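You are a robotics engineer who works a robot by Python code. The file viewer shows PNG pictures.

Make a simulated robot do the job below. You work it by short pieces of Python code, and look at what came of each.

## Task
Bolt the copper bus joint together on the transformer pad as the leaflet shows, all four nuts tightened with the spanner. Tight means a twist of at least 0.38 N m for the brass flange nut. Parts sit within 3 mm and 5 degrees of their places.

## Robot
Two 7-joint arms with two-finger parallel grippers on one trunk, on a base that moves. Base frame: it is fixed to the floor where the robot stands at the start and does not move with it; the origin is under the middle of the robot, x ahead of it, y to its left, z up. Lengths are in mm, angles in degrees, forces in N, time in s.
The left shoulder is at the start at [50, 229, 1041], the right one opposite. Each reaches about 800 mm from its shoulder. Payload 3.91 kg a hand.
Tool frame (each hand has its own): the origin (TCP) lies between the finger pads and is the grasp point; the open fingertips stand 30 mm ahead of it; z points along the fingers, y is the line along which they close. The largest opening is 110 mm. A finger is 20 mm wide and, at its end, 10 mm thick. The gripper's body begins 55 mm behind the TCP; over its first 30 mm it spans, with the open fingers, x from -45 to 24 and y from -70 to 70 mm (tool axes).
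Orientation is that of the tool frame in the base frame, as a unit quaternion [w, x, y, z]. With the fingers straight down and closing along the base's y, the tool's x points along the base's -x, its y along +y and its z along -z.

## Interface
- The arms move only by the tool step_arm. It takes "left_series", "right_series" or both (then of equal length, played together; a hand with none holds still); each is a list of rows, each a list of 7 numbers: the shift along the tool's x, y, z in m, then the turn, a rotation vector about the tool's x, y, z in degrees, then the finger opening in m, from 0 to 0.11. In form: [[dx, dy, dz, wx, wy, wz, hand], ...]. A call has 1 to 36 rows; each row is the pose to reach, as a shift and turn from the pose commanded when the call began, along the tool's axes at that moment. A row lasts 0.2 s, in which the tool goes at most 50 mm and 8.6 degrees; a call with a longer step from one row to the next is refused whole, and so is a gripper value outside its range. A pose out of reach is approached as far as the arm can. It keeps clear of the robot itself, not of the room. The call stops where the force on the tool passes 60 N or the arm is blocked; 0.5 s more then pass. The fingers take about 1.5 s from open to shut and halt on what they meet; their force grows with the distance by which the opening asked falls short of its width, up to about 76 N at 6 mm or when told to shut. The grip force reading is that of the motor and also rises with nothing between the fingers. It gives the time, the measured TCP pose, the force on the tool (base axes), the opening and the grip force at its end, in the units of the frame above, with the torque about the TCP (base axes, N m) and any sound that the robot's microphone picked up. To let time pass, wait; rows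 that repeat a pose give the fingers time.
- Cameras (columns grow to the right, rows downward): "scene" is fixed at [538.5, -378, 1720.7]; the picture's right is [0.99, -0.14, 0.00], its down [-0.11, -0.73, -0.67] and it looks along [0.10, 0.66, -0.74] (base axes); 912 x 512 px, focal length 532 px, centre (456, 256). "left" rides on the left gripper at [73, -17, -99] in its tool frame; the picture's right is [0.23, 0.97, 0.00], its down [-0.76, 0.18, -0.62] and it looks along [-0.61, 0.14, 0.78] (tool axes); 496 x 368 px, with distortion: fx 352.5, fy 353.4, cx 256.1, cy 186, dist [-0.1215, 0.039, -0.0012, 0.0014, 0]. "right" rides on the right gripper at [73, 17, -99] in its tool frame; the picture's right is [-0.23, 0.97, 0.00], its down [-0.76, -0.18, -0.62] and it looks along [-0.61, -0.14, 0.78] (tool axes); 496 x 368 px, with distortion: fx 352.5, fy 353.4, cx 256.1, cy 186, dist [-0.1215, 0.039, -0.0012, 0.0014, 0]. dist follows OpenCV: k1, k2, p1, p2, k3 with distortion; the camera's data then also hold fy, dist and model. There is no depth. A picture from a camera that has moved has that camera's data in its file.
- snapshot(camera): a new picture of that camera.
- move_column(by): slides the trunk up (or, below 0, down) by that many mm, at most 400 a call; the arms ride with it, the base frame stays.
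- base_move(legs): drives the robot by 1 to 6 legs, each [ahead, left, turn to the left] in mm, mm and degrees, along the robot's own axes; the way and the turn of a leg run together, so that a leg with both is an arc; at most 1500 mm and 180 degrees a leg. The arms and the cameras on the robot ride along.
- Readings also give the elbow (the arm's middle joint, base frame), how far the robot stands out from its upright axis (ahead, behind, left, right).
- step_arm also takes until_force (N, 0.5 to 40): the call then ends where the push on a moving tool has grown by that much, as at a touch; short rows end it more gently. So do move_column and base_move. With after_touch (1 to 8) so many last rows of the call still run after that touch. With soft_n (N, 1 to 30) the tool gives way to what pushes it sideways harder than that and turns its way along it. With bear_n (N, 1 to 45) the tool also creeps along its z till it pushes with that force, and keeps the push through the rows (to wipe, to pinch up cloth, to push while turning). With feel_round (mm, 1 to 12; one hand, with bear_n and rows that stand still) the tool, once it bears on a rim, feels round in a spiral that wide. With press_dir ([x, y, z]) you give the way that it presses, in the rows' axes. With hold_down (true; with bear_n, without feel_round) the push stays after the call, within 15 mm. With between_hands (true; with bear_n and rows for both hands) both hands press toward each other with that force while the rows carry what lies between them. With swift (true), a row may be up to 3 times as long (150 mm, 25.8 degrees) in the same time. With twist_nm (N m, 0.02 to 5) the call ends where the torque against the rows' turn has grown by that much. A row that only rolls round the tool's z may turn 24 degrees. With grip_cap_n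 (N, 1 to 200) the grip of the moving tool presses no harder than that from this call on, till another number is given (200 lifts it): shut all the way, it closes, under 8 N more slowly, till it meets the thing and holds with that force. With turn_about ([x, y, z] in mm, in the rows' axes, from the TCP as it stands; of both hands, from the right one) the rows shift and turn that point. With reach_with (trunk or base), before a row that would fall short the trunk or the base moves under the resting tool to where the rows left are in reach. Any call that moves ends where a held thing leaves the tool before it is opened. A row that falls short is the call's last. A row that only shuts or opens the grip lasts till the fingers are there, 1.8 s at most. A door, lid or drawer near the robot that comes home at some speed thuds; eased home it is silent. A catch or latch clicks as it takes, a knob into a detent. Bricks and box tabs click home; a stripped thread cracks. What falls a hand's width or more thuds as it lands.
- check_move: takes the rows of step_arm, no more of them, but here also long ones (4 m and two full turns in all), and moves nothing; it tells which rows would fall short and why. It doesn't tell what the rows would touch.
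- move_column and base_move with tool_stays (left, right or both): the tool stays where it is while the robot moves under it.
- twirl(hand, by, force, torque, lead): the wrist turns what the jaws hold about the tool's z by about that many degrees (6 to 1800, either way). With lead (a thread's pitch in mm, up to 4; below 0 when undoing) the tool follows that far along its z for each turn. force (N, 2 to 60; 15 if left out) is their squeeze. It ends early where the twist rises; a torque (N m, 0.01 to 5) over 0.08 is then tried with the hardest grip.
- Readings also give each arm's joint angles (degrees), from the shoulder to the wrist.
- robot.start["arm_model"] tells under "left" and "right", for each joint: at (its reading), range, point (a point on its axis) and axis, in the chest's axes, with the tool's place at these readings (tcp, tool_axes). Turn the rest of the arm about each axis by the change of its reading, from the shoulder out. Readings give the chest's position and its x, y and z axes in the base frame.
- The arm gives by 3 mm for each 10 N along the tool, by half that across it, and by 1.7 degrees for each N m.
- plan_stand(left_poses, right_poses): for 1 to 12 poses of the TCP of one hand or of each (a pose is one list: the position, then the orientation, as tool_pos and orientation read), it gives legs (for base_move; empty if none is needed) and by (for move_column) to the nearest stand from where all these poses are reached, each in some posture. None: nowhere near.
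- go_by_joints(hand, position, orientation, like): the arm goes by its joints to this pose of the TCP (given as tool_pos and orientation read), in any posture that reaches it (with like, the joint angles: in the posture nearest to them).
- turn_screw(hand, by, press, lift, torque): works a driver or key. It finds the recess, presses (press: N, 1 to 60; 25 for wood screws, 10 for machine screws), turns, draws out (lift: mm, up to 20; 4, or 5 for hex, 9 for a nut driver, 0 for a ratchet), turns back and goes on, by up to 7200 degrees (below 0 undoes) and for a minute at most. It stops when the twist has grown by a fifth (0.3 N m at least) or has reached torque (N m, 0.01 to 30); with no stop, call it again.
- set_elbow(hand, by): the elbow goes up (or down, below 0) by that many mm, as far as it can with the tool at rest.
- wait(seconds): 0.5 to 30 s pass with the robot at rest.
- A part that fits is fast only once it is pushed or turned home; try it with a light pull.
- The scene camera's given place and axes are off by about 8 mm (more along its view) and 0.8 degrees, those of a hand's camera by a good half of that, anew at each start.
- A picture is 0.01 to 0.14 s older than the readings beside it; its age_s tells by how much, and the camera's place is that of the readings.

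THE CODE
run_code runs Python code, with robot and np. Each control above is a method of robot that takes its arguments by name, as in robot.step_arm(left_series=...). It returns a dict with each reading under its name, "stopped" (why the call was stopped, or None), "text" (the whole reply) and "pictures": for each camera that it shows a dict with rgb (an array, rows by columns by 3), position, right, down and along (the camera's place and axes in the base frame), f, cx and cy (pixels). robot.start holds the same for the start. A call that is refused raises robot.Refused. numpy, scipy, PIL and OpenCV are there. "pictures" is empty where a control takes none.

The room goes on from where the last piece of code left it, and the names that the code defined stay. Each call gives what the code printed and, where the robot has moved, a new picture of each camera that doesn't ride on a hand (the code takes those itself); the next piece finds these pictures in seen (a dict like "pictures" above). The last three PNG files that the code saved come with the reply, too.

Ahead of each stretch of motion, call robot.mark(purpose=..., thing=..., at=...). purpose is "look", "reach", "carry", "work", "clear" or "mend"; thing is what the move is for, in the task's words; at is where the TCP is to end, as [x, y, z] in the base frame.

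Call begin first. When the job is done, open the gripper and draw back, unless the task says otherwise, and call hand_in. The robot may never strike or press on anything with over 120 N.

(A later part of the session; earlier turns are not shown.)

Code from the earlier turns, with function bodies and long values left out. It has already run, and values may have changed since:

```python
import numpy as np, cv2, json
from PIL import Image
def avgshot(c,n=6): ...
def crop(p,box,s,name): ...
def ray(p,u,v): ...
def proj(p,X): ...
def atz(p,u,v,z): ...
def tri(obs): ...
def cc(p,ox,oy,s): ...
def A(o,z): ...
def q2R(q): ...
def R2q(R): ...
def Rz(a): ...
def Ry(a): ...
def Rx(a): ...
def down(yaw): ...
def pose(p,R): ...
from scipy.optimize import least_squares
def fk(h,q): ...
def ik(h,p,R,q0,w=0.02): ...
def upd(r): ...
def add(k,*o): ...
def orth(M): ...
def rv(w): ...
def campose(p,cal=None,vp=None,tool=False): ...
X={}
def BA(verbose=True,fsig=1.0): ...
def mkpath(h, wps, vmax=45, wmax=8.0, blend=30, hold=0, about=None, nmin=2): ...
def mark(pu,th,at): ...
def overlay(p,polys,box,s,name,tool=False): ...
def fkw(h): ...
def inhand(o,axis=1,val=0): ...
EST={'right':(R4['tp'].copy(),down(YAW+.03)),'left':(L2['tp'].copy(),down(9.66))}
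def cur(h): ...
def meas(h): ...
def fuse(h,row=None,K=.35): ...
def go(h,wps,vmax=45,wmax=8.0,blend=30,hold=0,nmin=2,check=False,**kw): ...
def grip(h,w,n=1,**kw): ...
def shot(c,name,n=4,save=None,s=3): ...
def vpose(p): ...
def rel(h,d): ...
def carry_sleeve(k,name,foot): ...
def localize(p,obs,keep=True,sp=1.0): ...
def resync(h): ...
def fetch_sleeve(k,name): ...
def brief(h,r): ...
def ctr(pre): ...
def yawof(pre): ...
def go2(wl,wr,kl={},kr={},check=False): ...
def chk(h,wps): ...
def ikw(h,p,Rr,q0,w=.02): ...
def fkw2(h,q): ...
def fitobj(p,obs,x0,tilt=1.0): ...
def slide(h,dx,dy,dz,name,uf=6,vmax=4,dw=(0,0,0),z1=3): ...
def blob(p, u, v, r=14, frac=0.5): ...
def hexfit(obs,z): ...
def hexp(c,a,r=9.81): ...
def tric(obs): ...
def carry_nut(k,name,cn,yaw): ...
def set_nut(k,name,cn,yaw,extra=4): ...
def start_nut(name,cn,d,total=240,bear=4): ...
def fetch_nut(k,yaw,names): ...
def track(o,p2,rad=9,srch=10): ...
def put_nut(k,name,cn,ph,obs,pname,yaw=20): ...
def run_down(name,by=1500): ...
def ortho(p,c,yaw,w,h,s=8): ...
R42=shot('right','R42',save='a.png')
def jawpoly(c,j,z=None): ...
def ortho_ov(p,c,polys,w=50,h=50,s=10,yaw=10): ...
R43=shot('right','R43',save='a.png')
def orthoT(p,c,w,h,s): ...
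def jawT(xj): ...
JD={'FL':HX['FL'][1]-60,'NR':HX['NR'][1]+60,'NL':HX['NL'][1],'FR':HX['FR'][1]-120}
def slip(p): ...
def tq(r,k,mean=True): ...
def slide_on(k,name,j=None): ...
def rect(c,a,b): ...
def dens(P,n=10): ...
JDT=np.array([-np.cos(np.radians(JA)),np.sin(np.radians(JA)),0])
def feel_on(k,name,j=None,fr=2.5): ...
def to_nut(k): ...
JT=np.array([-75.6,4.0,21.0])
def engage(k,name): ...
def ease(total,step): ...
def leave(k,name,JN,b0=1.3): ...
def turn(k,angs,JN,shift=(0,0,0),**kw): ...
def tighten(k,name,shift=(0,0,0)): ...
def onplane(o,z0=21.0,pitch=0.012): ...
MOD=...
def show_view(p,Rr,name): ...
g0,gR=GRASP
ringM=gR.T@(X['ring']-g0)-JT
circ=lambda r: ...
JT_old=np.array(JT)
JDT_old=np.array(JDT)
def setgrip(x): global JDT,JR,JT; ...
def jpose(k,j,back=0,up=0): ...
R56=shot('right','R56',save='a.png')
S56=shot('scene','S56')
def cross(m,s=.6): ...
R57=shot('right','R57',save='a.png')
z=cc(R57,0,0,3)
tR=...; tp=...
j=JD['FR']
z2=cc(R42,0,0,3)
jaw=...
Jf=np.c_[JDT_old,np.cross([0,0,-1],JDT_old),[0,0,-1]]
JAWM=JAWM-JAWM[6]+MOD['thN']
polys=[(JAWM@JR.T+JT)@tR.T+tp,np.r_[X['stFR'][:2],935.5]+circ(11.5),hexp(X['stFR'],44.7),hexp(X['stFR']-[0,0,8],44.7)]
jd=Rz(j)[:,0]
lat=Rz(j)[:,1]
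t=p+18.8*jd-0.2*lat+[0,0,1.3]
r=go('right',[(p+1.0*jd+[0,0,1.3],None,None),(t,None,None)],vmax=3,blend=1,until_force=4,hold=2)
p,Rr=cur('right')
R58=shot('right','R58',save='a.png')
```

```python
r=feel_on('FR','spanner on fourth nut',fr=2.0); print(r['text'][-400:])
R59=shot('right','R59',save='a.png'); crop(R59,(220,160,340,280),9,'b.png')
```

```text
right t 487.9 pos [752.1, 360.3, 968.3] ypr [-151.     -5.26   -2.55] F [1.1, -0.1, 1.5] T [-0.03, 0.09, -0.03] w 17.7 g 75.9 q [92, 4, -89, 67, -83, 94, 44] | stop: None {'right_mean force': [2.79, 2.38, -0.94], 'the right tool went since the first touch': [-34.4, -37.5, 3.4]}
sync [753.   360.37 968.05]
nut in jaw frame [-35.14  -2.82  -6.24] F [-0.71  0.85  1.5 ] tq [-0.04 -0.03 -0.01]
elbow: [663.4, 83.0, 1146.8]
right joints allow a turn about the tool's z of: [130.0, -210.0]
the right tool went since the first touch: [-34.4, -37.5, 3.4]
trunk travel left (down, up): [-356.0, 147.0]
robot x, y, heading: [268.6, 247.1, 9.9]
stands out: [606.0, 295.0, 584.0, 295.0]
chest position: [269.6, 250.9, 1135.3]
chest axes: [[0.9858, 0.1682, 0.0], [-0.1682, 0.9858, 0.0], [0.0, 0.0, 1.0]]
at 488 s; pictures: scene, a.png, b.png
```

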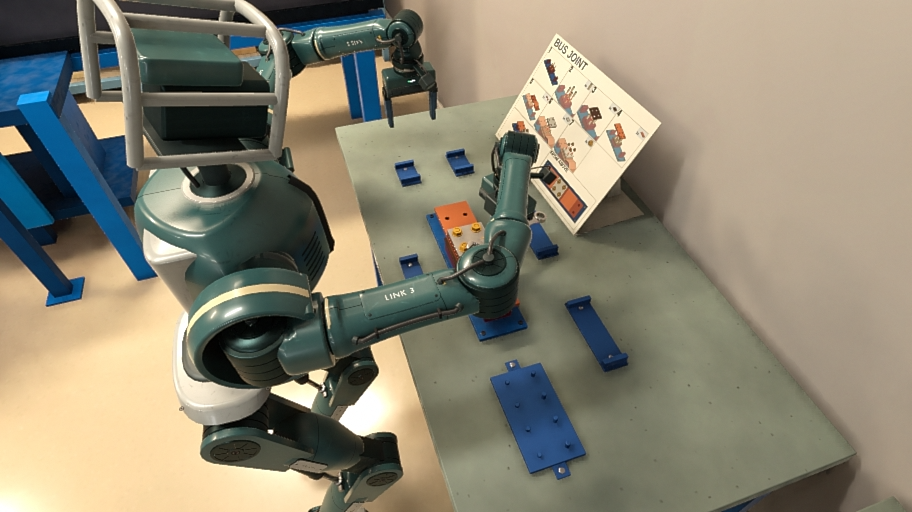

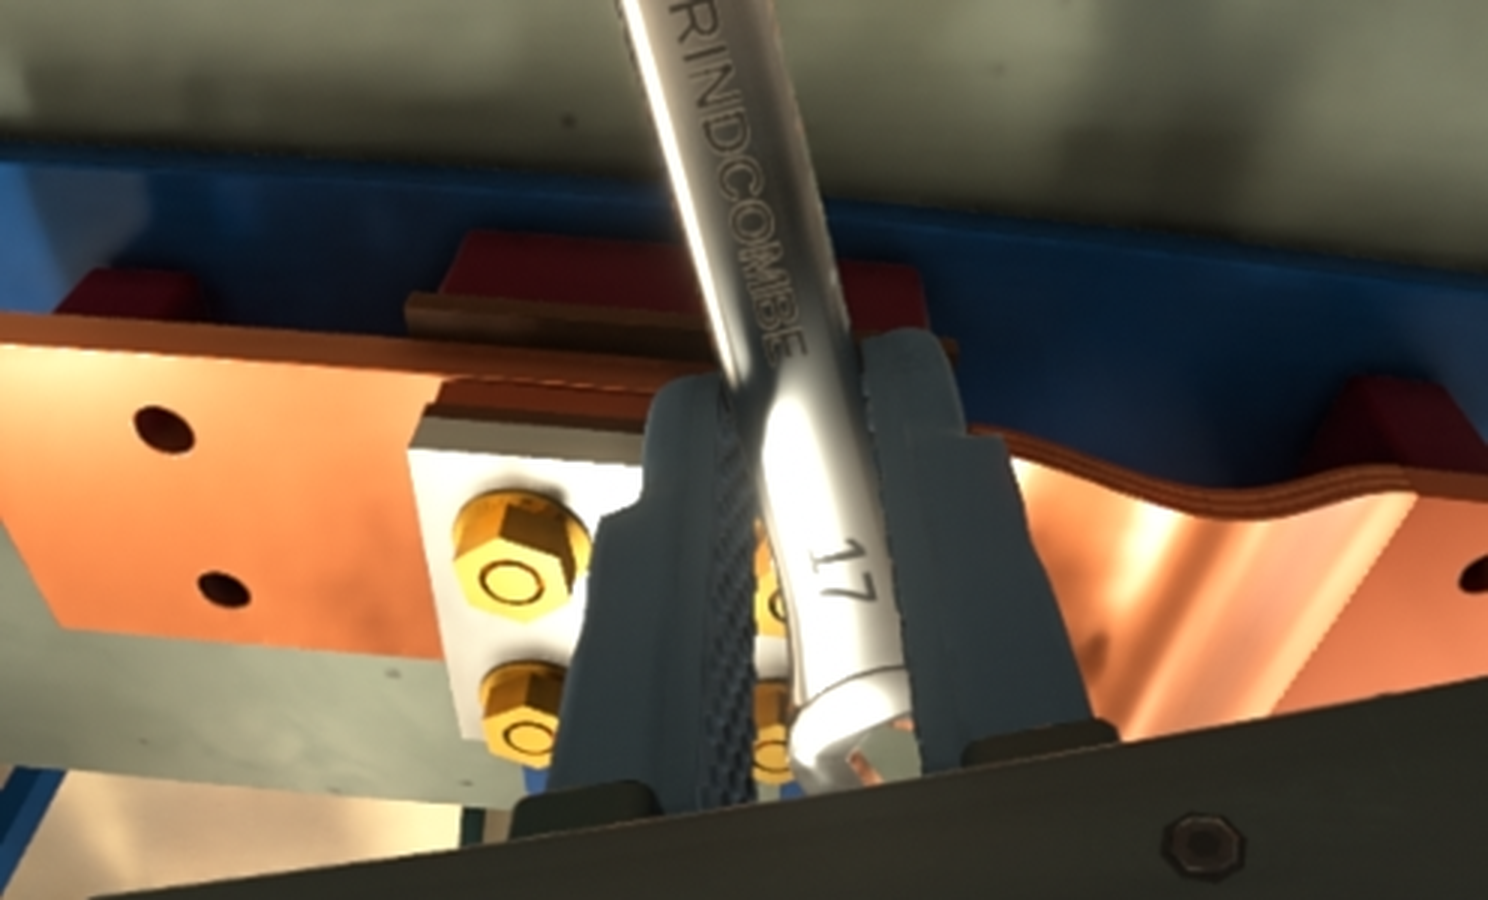

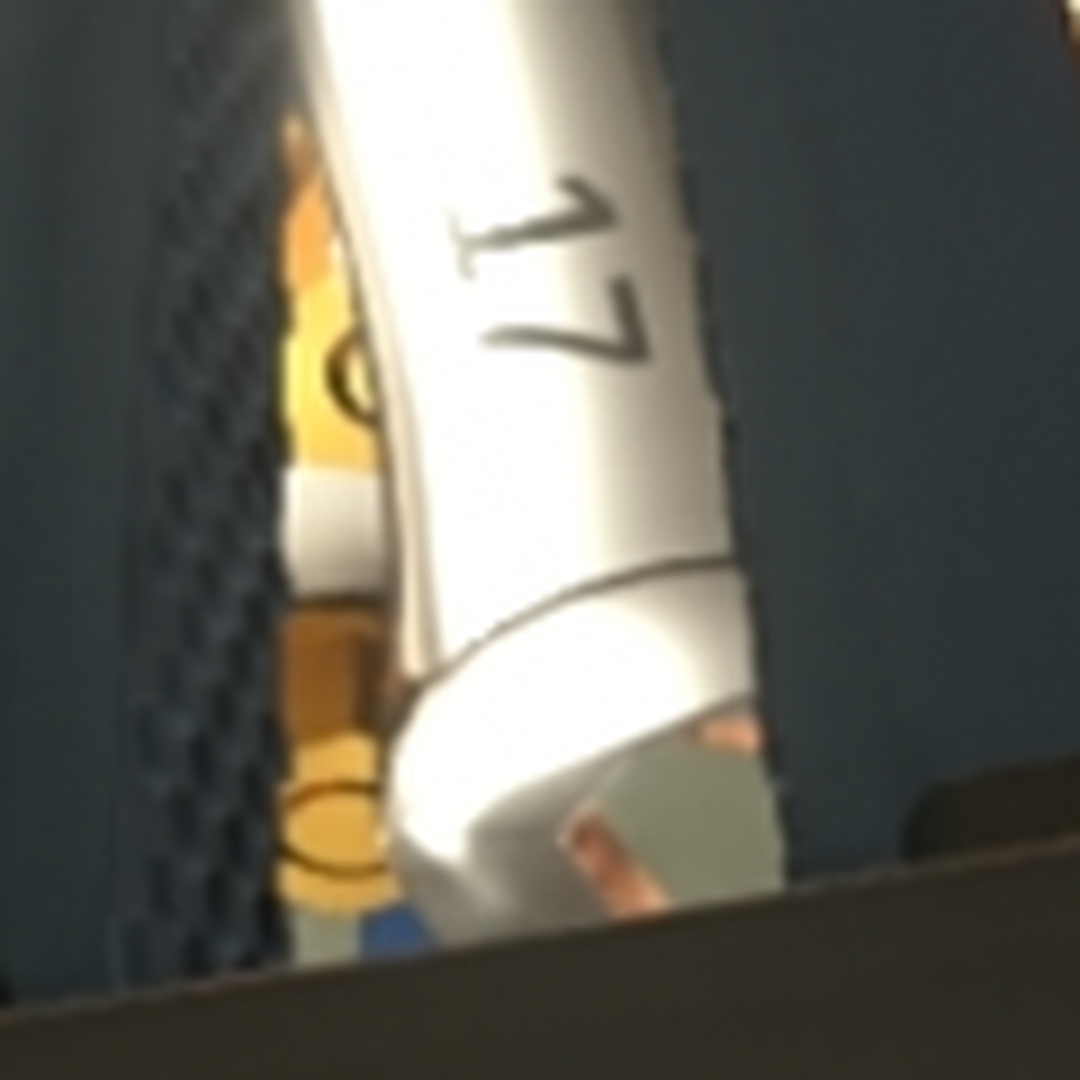

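```python
crop(R59,(190,0,310,135),9,'a.png')
crop(R59,(140,150,280,270),9,'b.png')
S59=shot('scene','S59'); p,Rr=cur('right')
overlay(S59,[((ringM+circ(9.5))@JR.T+JT)@Rr.T+p,((ringM+circ(9.5))+[-65.6,4,21])@Rr.T+p],(495,190,565,250),14,'c.png')
```

```text
at 488 s; pictures: a.png, b.png, c.png
```

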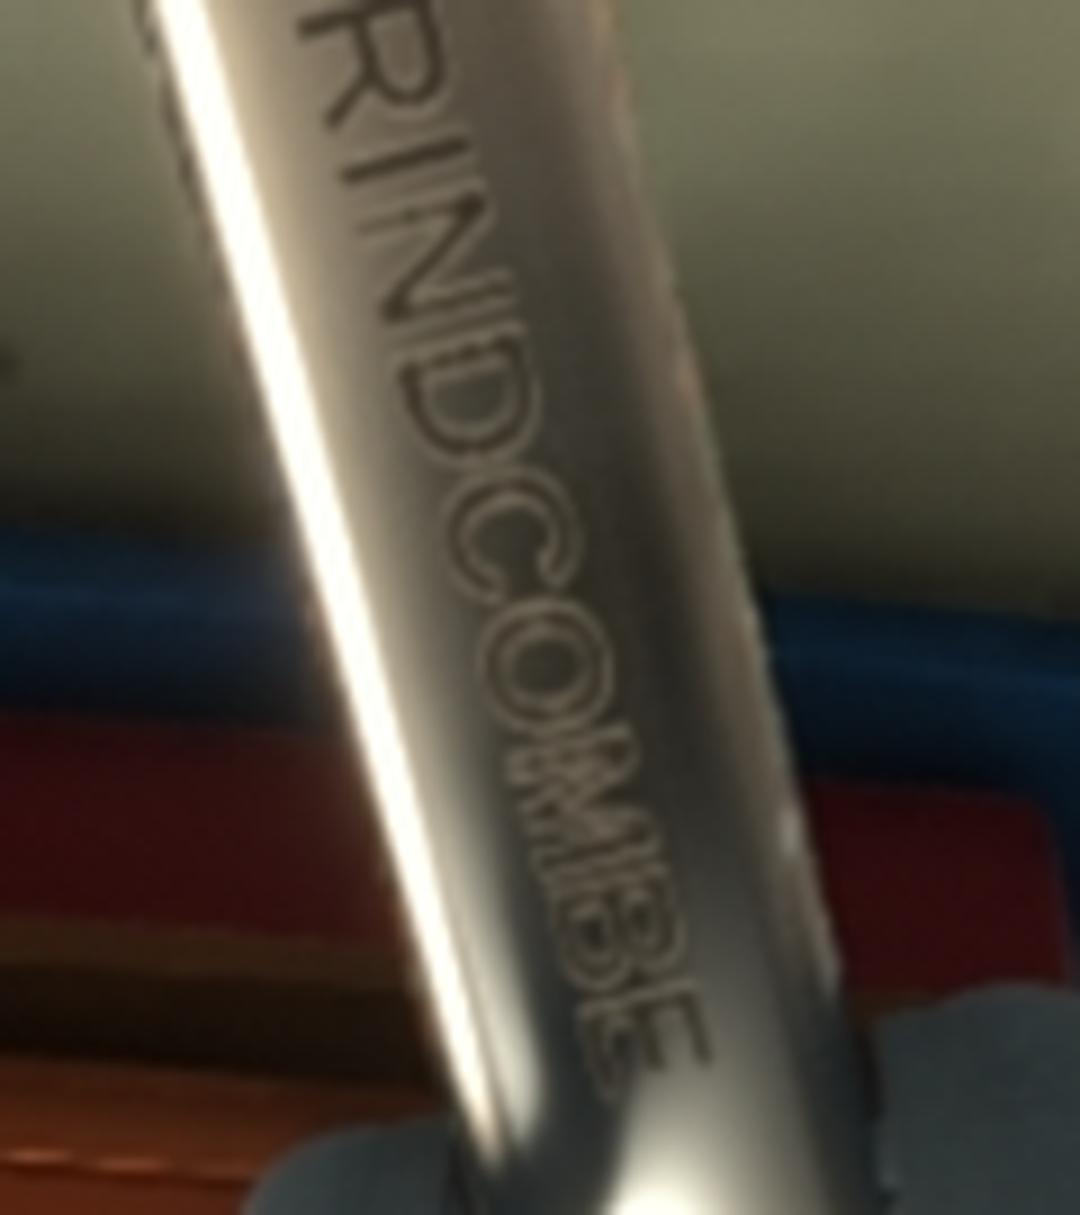

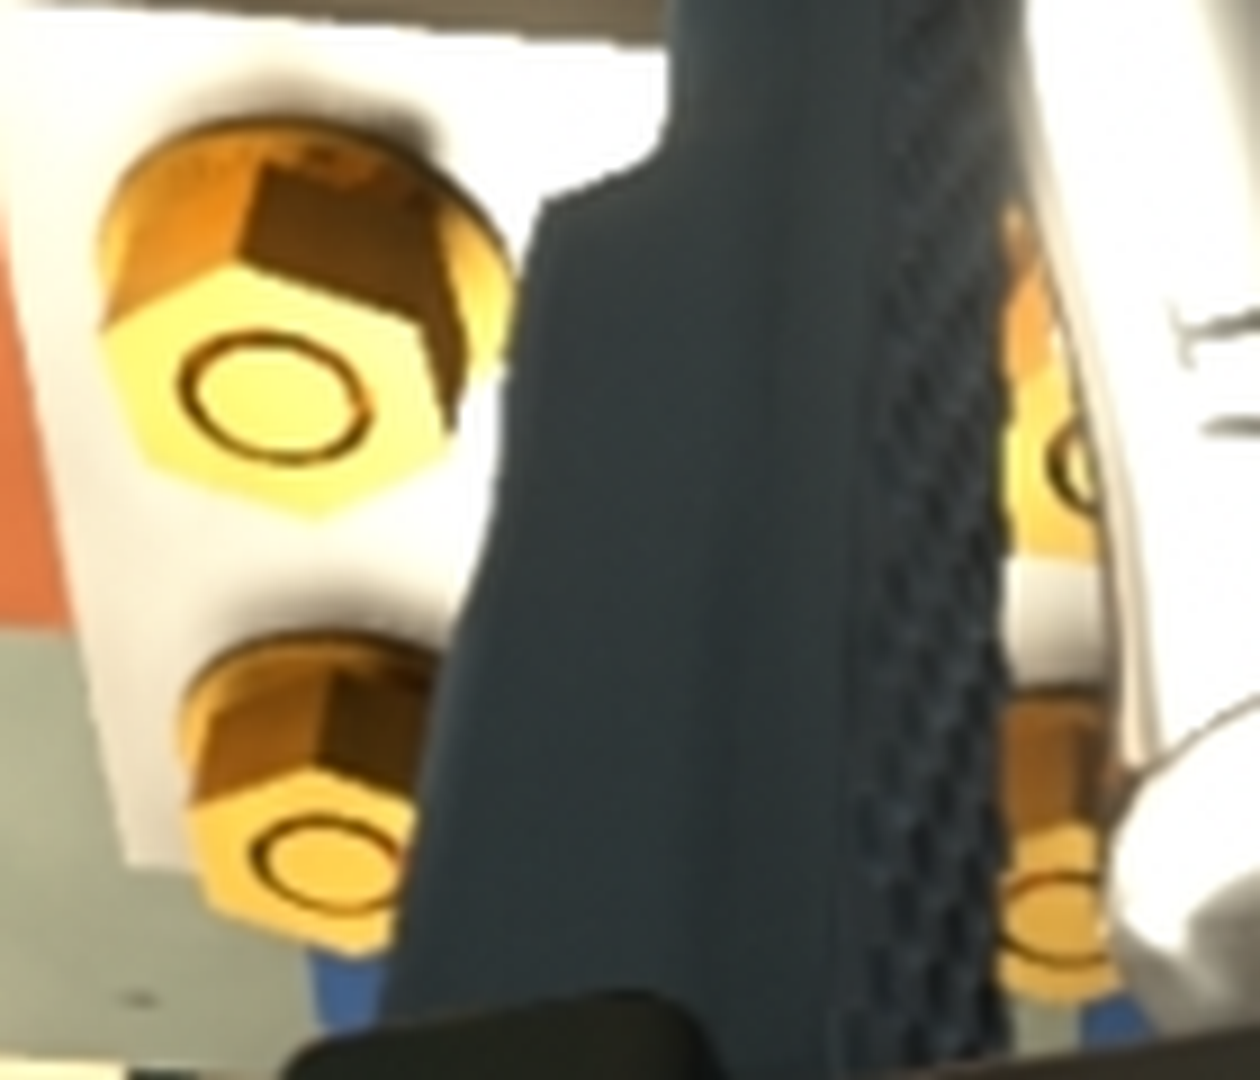

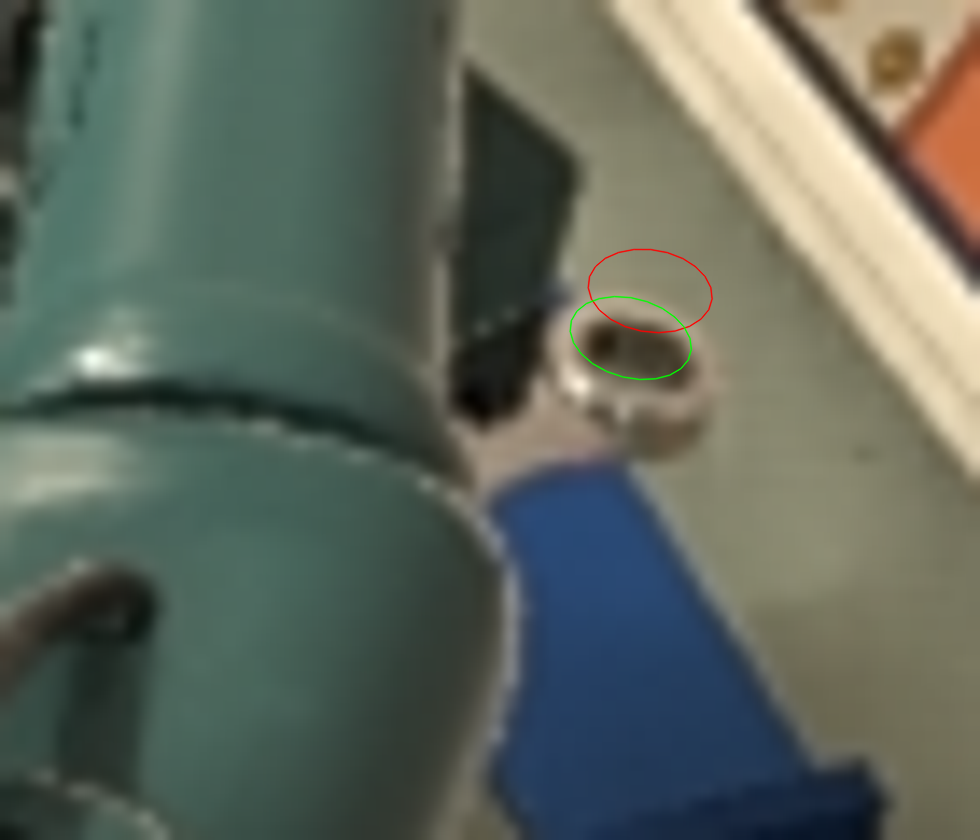

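```python
z=cc(R59,0,0,3); zb=cc(R59,140,150,9)
tp,tR=localize(R59,[('phF',z(164,430)),('phN',z(224,590)),('stFL',zb(275,398)),('stNL',zb(331,865))],keep=False,sp=.6); print(tp)
hexfit([zb(*a) for a in [(238,263),(418,326),(450,455),(315,520),(148,465),(102,338)]],943.6)
def cdir(o,k): 
    P=atz(campose(o[0]),o[1],o[2],943.6)-X['st'+k]; return round(np.degrees(np.arctan2(P[1],P[0]))%60,1),round(np.hypot(*P[:2]),1)
print('NL',[cdir(zb(*a),'NL') for a in [(314,768),(190,808),(210,905),(352,956)]])
print('NR',[cdir(zb(*a),'NR') for a in [(1075,822),(1068,1005)]])
z43=cc(R43,190,0,5)
P43=dict(O=(337,513),D=(296,380),R=(226,250),Et=(424,718),Eb=(369,725),one=(515,1003),fl=(425,1003),fr=(440,1046),sev=(531,1076),tail=(443,1072),st=(520,1042))
M2={k:inhand(z43(*v),2,21.9)-JT_old for k,v in P43.items()}; M2['thN']=MOD['thN']
def fitsp(p,A,B,S=None,ring=None,x0=None,roll=3):
    za=cc(p,190,0,9); zc=cc(p,220,160,9)
    obs=[(M2[k],za(*v)) for k,v in A.items()]+[(M2[k],zc(*v)) for k,v in B.items()]
    M=np.array([m for m,_ in obs]); uv=np.array([o[1:] for _,o in obs]); q=campose(p,tool=True); tp,tR=vpose(p)
    def f(x):
        e=[((proj(q,M@rv(x[3:]).T+x[:3])-uv)/.4).ravel(),[x[3]/roll]]
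        if S is not None: e.append((proj(campose(S),tp+tR@(rv(x[3:])@ringM+x[:3]))-ring[1:])/.6)
        return np.concatenate(e)
    s=least_squares(f,np.r_[JT,0,0,0]); sd=np.sqrt(np.diag(np.linalg.inv(s.jac.T@s.jac)))
    print('fit',s.x,'sd',sd,'\n res',(s.fun*.4).round(1),'\n seat world',tp+tR@s.x[:3]); return s.x
A56=dict(O=(546,717),D=(470,458),R=(330,195),Et=(714,1103),Eb=(612,1118)); B56=dict(one=(614,208),fl=(447,202),fr=(472,274),sev=(643,338),tail=(480,323),st=(620,268),thN=(553,768))
A59=dict(O=(548,668),D=(475,396),R=(333,130),Et=(707,1063),Eb=(608,1088)); B59=dict(one=(615,220),fl=(450,210),fr=(470,277),sev=(646,360),tail=(484,339),st=(620,280),thN=(562,835))
for roll in (3,30):
    x56=fitsp(R56,A56,B56,S56,cc(S56,500,165,14)(758,428),roll=roll)
    x59=fitsp(R59,A59,B59,S59,cc(S59,495,190,14)(636,358),roll=roll)
```

```text
loc [ 0.91  1.12 -0.04  0.07  0.02 -0.01] res px [-0.5 -0.2  0.1  0.8  0.3 -0.3 -0.1 -0.3]
[754.02 361.5  967.97]
hex [710.99 397.9  943.6 ] corner dir 18.3 r [9.8 9.9 9.6 9.7 9.8 9.6]
NL [(np.float64(11.0), np.float64(10.0)), (np.float64(9.1), np.float64(9.6)), (np.float64(13.8), np.float64(9.7)), (np.float64(14.0), np.float64(10.0))]
NR [(np.float64(12.0), np.float64(10.1)), (np.float64(16.3), np.float64(9.9))]
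fit [-64.87   3.2   24.77  -2.96   4.25   0.69] sd [0.24 0.11 0.22 1.21 0.31 0.09] 
 res [ 0.3 -0.3 -0.1 -0.3  0.2  0.3  0.   0.7 -0.3  0.1 -0.1 -0.7 -0.3 -0.6
 -0.   0.2 -0.2 -0.3 -0.3 -0.   0.2  0.6  0.7  0.3 -0.4  0.4 -0.2] 
 seat world [737.96 371.44 944.62]
fit [-64.22   3.3   18.86  -3.76  -1.36   0.53] sd [0.17 0.11 0.23 1.31 0.32 0.1 ] 
 res [-0.1 -0.8 -0.6 -0.1  0.6  0.6  0.5  1.2 -0.  -0.5 -0.1 -1.2 -0.6 -1.
  0.3  1.2 -0.1 -0.4 -0.6  0.   0.5  0.8  0.3  0.2 -0.5  0.2 -0.6] 
 seat world [697.74 327.53 954.94]
fit [-64.9    3.19  24.73  -3.52   4.2    0.7 ] sd [0.24 0.11 0.22 1.32 0.31 0.09] 
 res [ 0.3 -0.3 -0.1 -0.3  0.2  0.3  0.   0.7 -0.3  0.1 -0.1 -0.6 -0.3 -0.6
 -0.   0.1 -0.2 -0.2 -0.3 -0.1  0.2  0.6  0.7  0.2 -0.   0.4 -0.2] 
 seat world [737.93 371.43 944.66]
fit [-64.25   3.29  18.78  -4.65  -1.43   0.5 ] sd [0.17 0.11 0.24 1.45 0.32 0.1 ] 
 res [-0.1 -0.8 -0.6 -0.1  0.6  0.6  0.5  1.2 -0.  -0.6 -0.1 -1.1 -0.6 -1.1
  0.3  1.1 -0.1 -0.3 -0.6 -0.   0.5  0.9  0.4  0.1 -0.1  0.2 -0.5] 
 seat world [697.73 327.52 955.02]
at 488 s; pictures: none, as the robot has not moved
```

```python
overlay(R59,[hexp(X['stFR'],44.7),X['stFR']+circ(5.2),hexp(X['stFR']-[0,0,8],44.7)],(240,165,300,225),16,'a.png')
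z=cc(R58,0,0,3)
e=EST['right']
tp8,tR8=localize(R58,[('scrFL',z(137,398)),('phF',z(362,614)),('phN',z(393,738)),('pbFL',z(137,535)),('pbNL',z(232,761))],keep=False,sp=.6)
EST['right']=e
JAW=np.array([[12,-8.7],[-5,-8.7],[-10,0],[-5,8.7],[12,8.7]])@Jf[:,:2].T
for nm,pp,out in [('57',R57,'b.png'),('58',R58,'c.png')]:
    a,b=vpose(pp); print(Rz(j).T@(X['stFR']-(a+b@x56[:3])))
    overlay(pp,[(JAW@rv(x56[3:]).T+x56[:3])@b.T+a,np.r_[X['stFR'][:2],935.5]+circ(11.5),hexp(X['stFR'],44.7),hexp(X['stFR']-[0,0,8],44.7)],(270,225,320,275),20,out)
```

```text
loc [ 0.93  0.88 -0.14 -0.03  0.04  0.02] res px [ 1.   1.1 -0.  -0.7  0.4  0.5 -1.7 -1.2  0.4  0.2]
[18.05 -0.21 -0.1 ]
[17.81 -0.19 -1.31]
at 488 s; pictures: a.png, b.png, c.png
```

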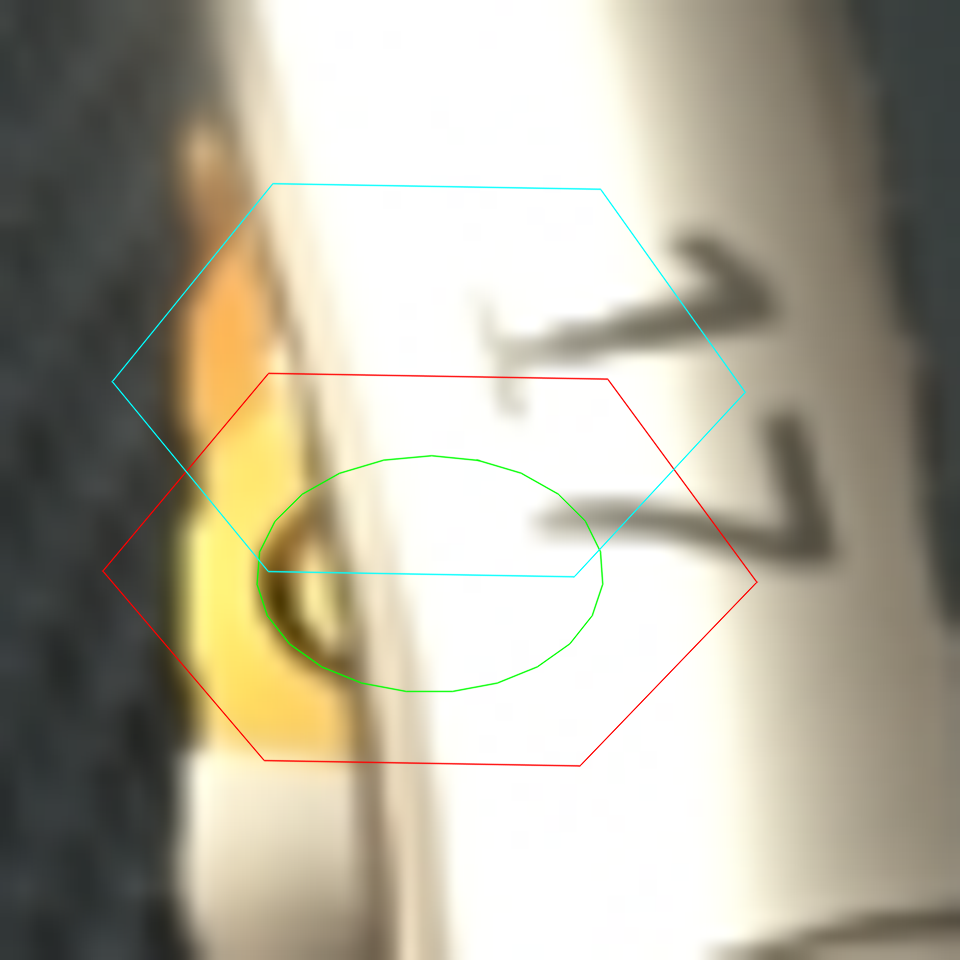

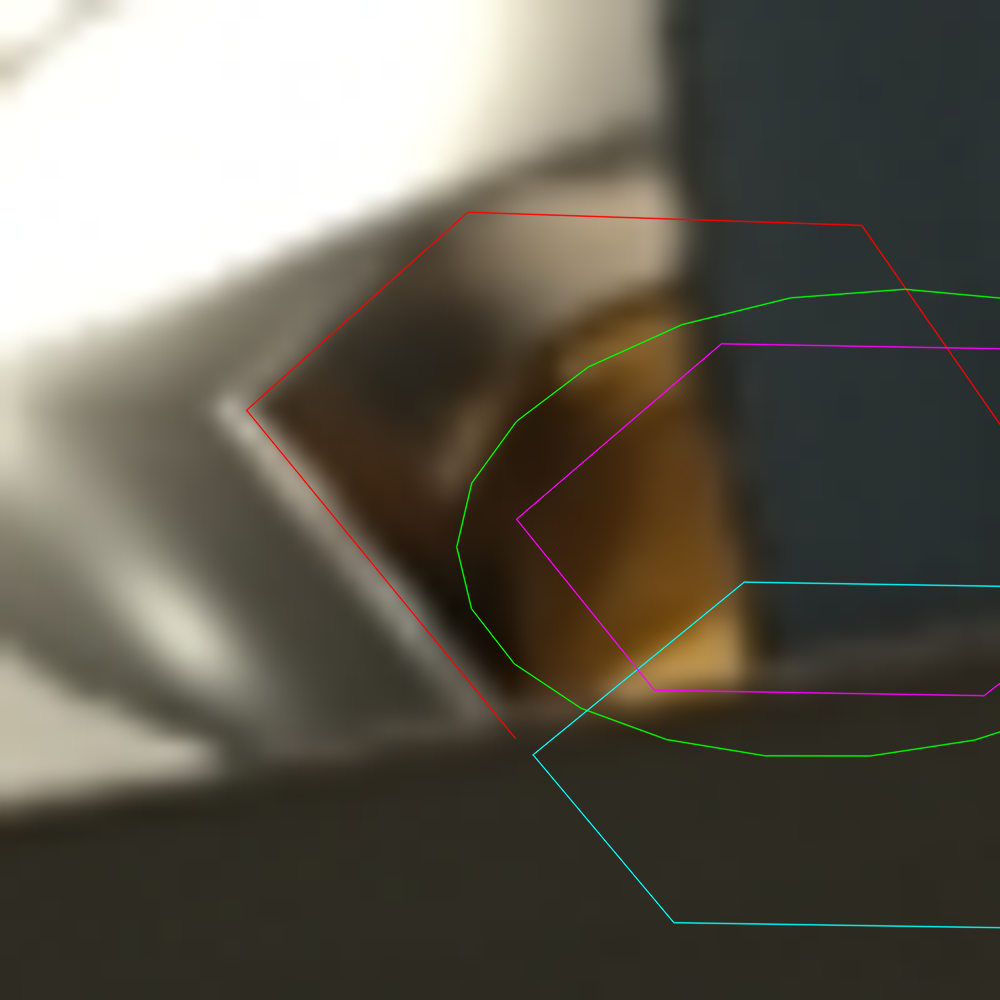

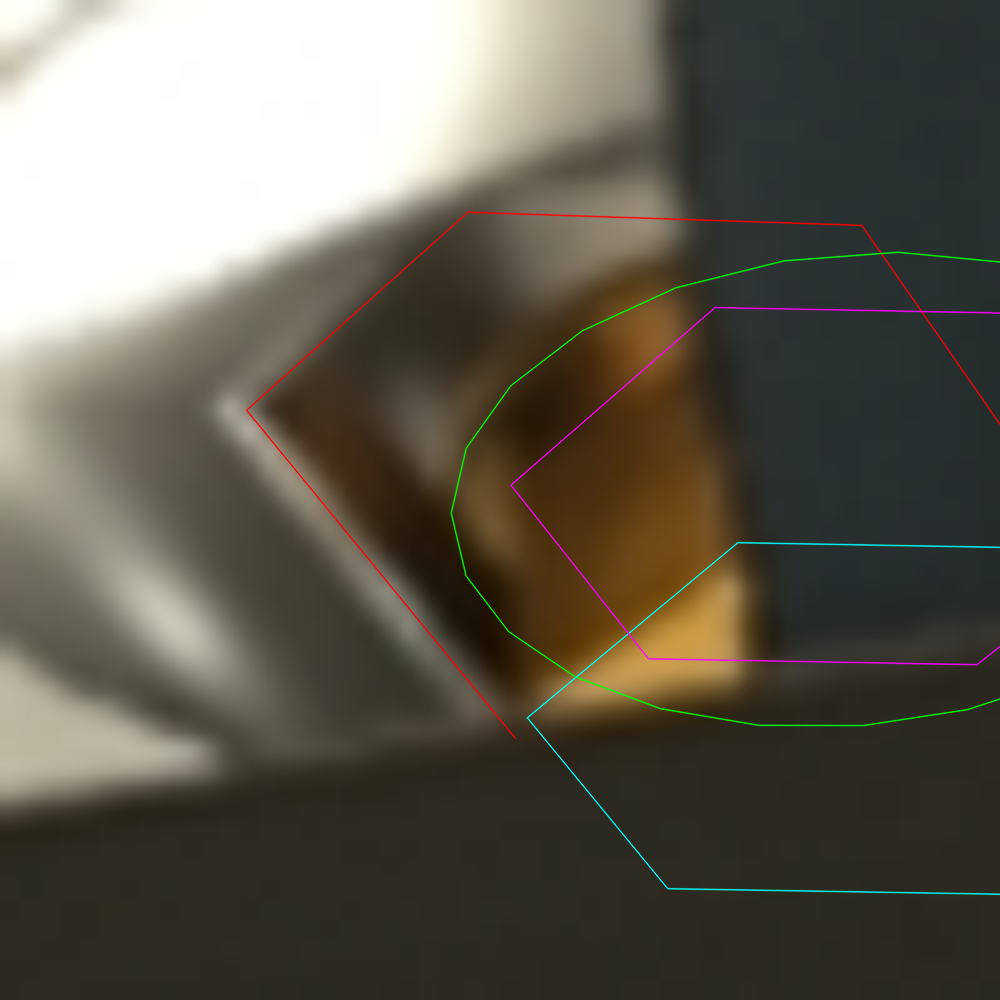

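```python
za=cc(R59,240,165,16); z7=cc(R57,270,225,20); z8=cc(R58,270,225,20)
for a,b in [(za(200,752),za(350,768)),(za(200,448),za(280,392)),(z8(560,695),z8(735,582)),(z7(610,692),z7(738,612))]:
    A,B=[atz(campose(o[0]),o[1],o[2],943.6)-X['stFR'] for o in (a,b)]; d=B-A
    print('edge dir',round(np.degrees(np.arctan2(d[1],d[0]))%60,1),[(round(np.degrees(np.arctan2(P[1],P[0])),1),round(np.hypot(*P[:2]),2)) for P in (A,B)])
setgrip(np.r_[x59[:3],-3.5,-1.4,0.5]); JD['FR']=-143.5; ZJ=943.4
ims=[]
for back,up in [(21,9),(21,14),(21,0)]:
    t,Rn=jpose('FR',JD['FR'],back,up)
    q=dict(R59); q['tp']=t; q['tR']=Rn; q['name']='x'
    overlay(q,[hexp(X['stFR'],36.5),hexp(X['stFL'],18.3)],(230,200,340,290),4,'a.png'); ims.append(np.array(Image.open('a.png')))
Image.fromarray(np.hstack(ims)).save('a.png')
print(cur('right')[0],[jpose('FR',JD['FR'],b,u)[0] for b,u in [(-25,12),(21,12),(21,0)]])
```

```text
edge dir 37.0 [(np.float64(152.9), np.float64(10.34)), (np.float64(179.6), np.float64(8.63))]
edge dir 30.4 [(np.float64(64.8), np.float64(8.97)), (np.float64(44.0), np.float64(9.32))]
edge dir 37.2 [(np.float64(94.1), np.float64(9.24)), (np.float64(48.7), np.float64(8.69))]
edge dir 36.7 [(np.float64(80.0), np.float64(8.89)), (np.float64(47.9), np.float64(9.13))]
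[754.02 361.5  967.97] [array([757.42, 362.61, 975.92]), array([794.39, 389.97, 975.92]), array([794.39, 389.97, 963.92])]
at 488 s; pictures: a.png
```

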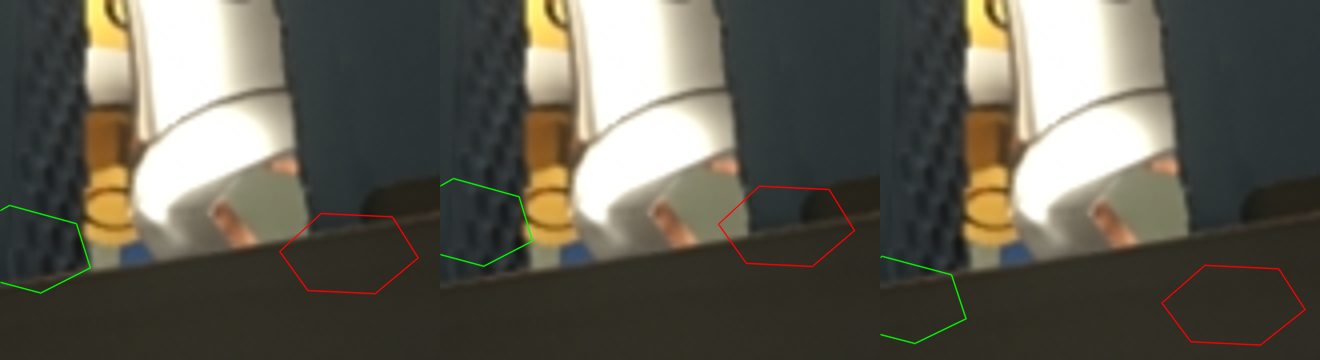

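```python
JD['FR']=-145.3; j=JD['FR']
p,Rr=cur('right'); t,Rn=jpose('FR',j,9,10)
mark('mend','spanner',jpose('FR',j,21)[0])
r=go('right',[(p+[2,1,8],None,None),(t,Rn,None)],vmax=12,wmax=3,blend=4); resync('right')
R60=shot('right','R60',save='a.png'); crop(R60,(220,160,340,280),9,'b.png'); crop(R60,(190,0,310,135),9,'c.png'); S60=shot('scene','S60')
```

```text
right t 489.7 pos [784.9, 379.9, 974.0] ypr [-160.93    1.29   -3.5 ] F [0.0, 0.0, -1.6] T [-0.01, 0.04, -0.01] w 17.7 g 75.7 q [93, 2, -90, 62, -86, 88, 51] | stop: None {}
sync [785.08 380.49 973.75]
at 490 s; pictures: scene, a.png, b.png, c.png
```

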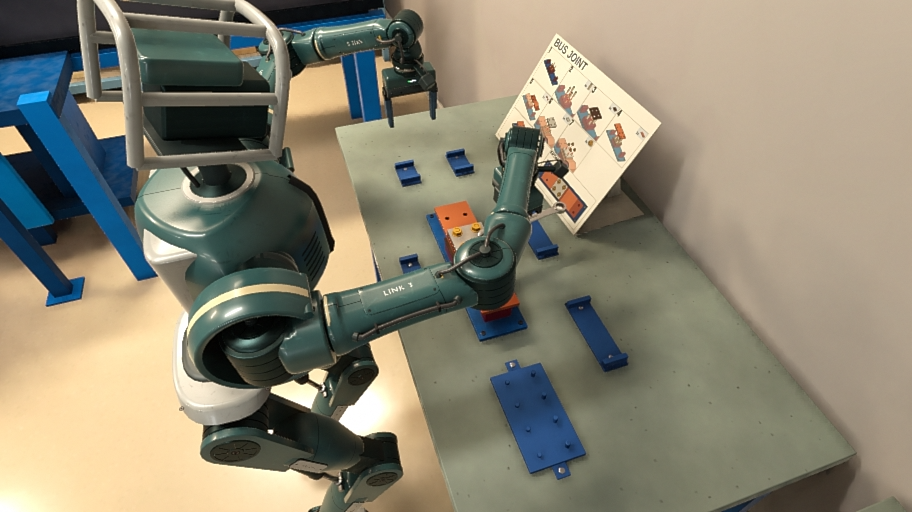

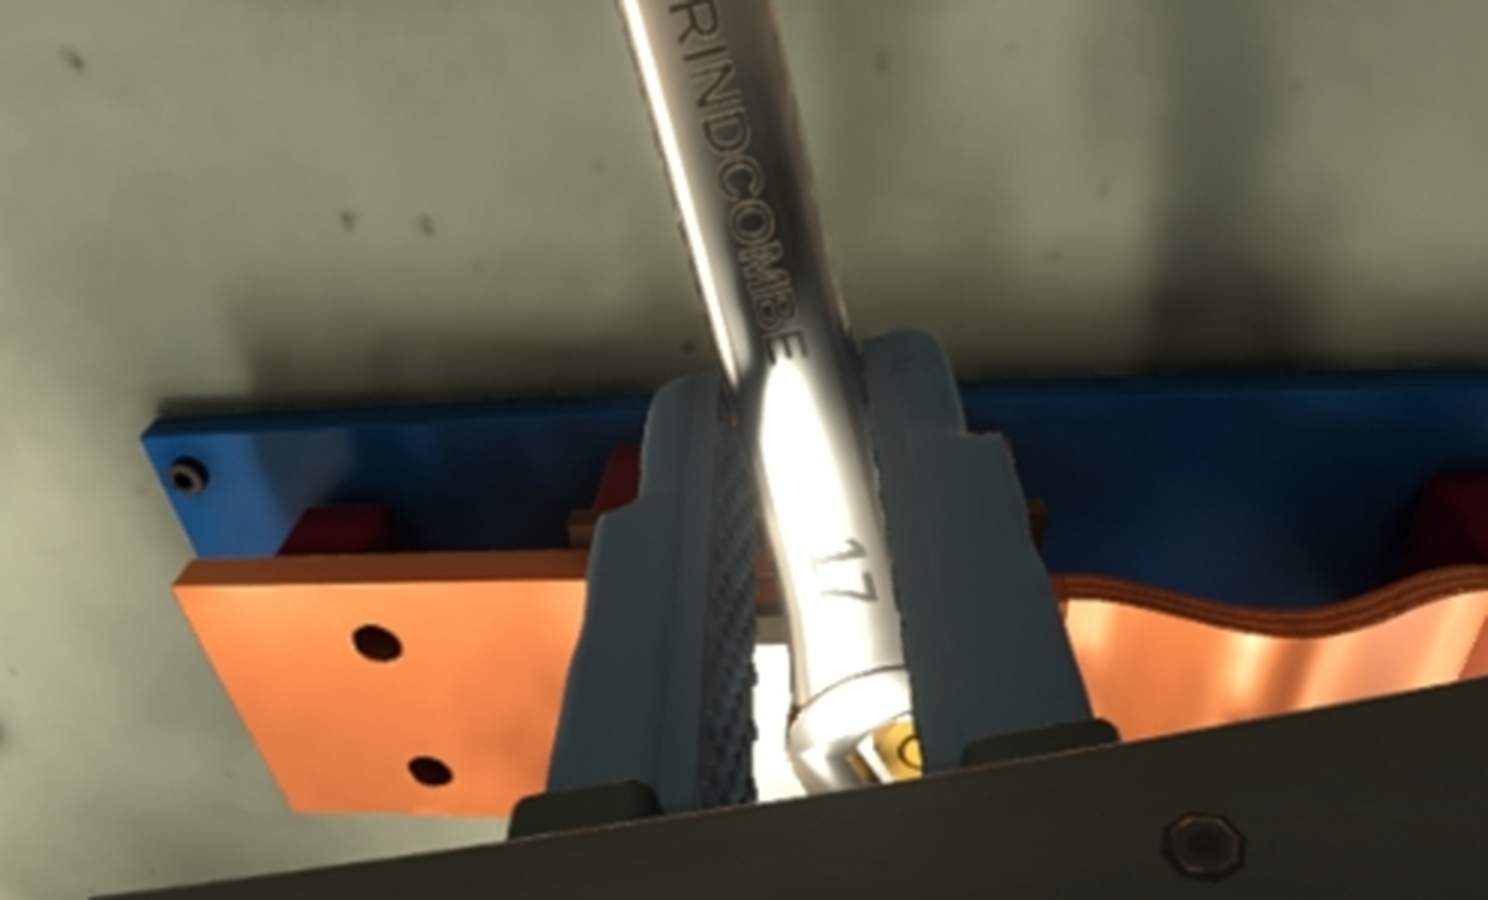

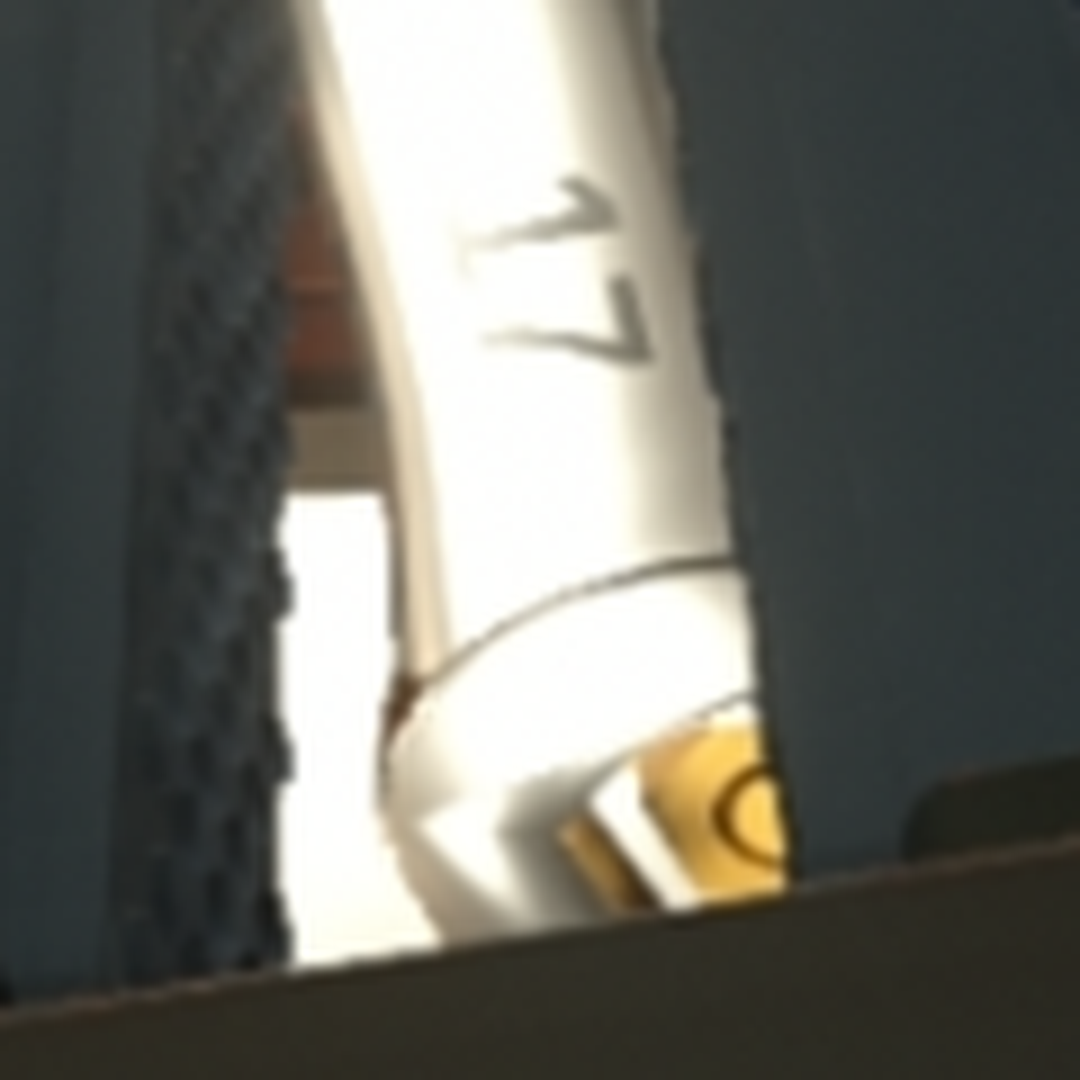

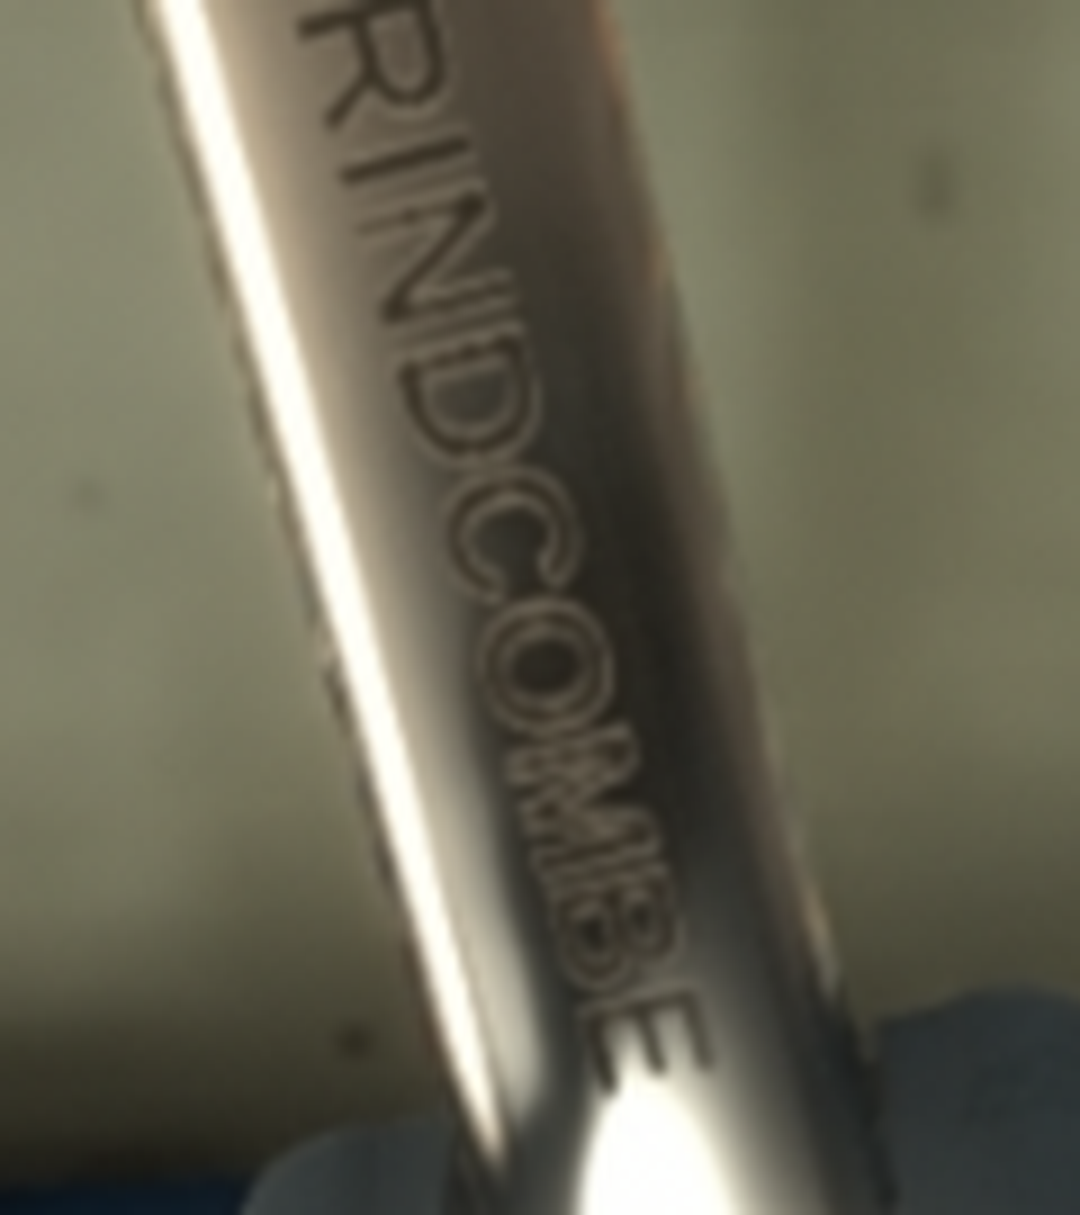

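```python
z=cc(R60,0,0,3)
tp,tR=localize(R60,[('scrFL',z(185,477)),('phF',z(378,643)),('phN',z(431,772)),('pbFL',z(173,586)),('pbNL',z(293,810))],keep=False,sp=.6)
print(Rz(j).T@(X['stFR']-(tp+tR@JT)), np.degrees(np.arctan2(*(tR@JDT)[1::-1])))
overlay(R60,[(JAW@JR.T+JT)@tR.T+tp,X['stFR']+circ(5.0),hexp(X['stFR'],34.7),((JAW+[0,0,6.9])@JR.T+JT)@tR.T+tp],(275,228,320,268),24,'a.png')
crop(R60,(275,228,320,268),24,'b.png')
overlay(S60,[((ringM+circ(9.5))@JR.T+JT)@tR.T+tp],(525,190,580,230),16,'c.png')
```

```text
loc [ 0.16  0.25 -0.14 -0.02  0.01  0.07] res px [ 1.   0.9 -0.4 -0.4  0.3  0.1 -1.3 -0.5  0.7 -0.1]
[  8.66   0.32 -10.  ] -145.31327625770675
at 490 s; pictures: a.png, b.png, c.png
```

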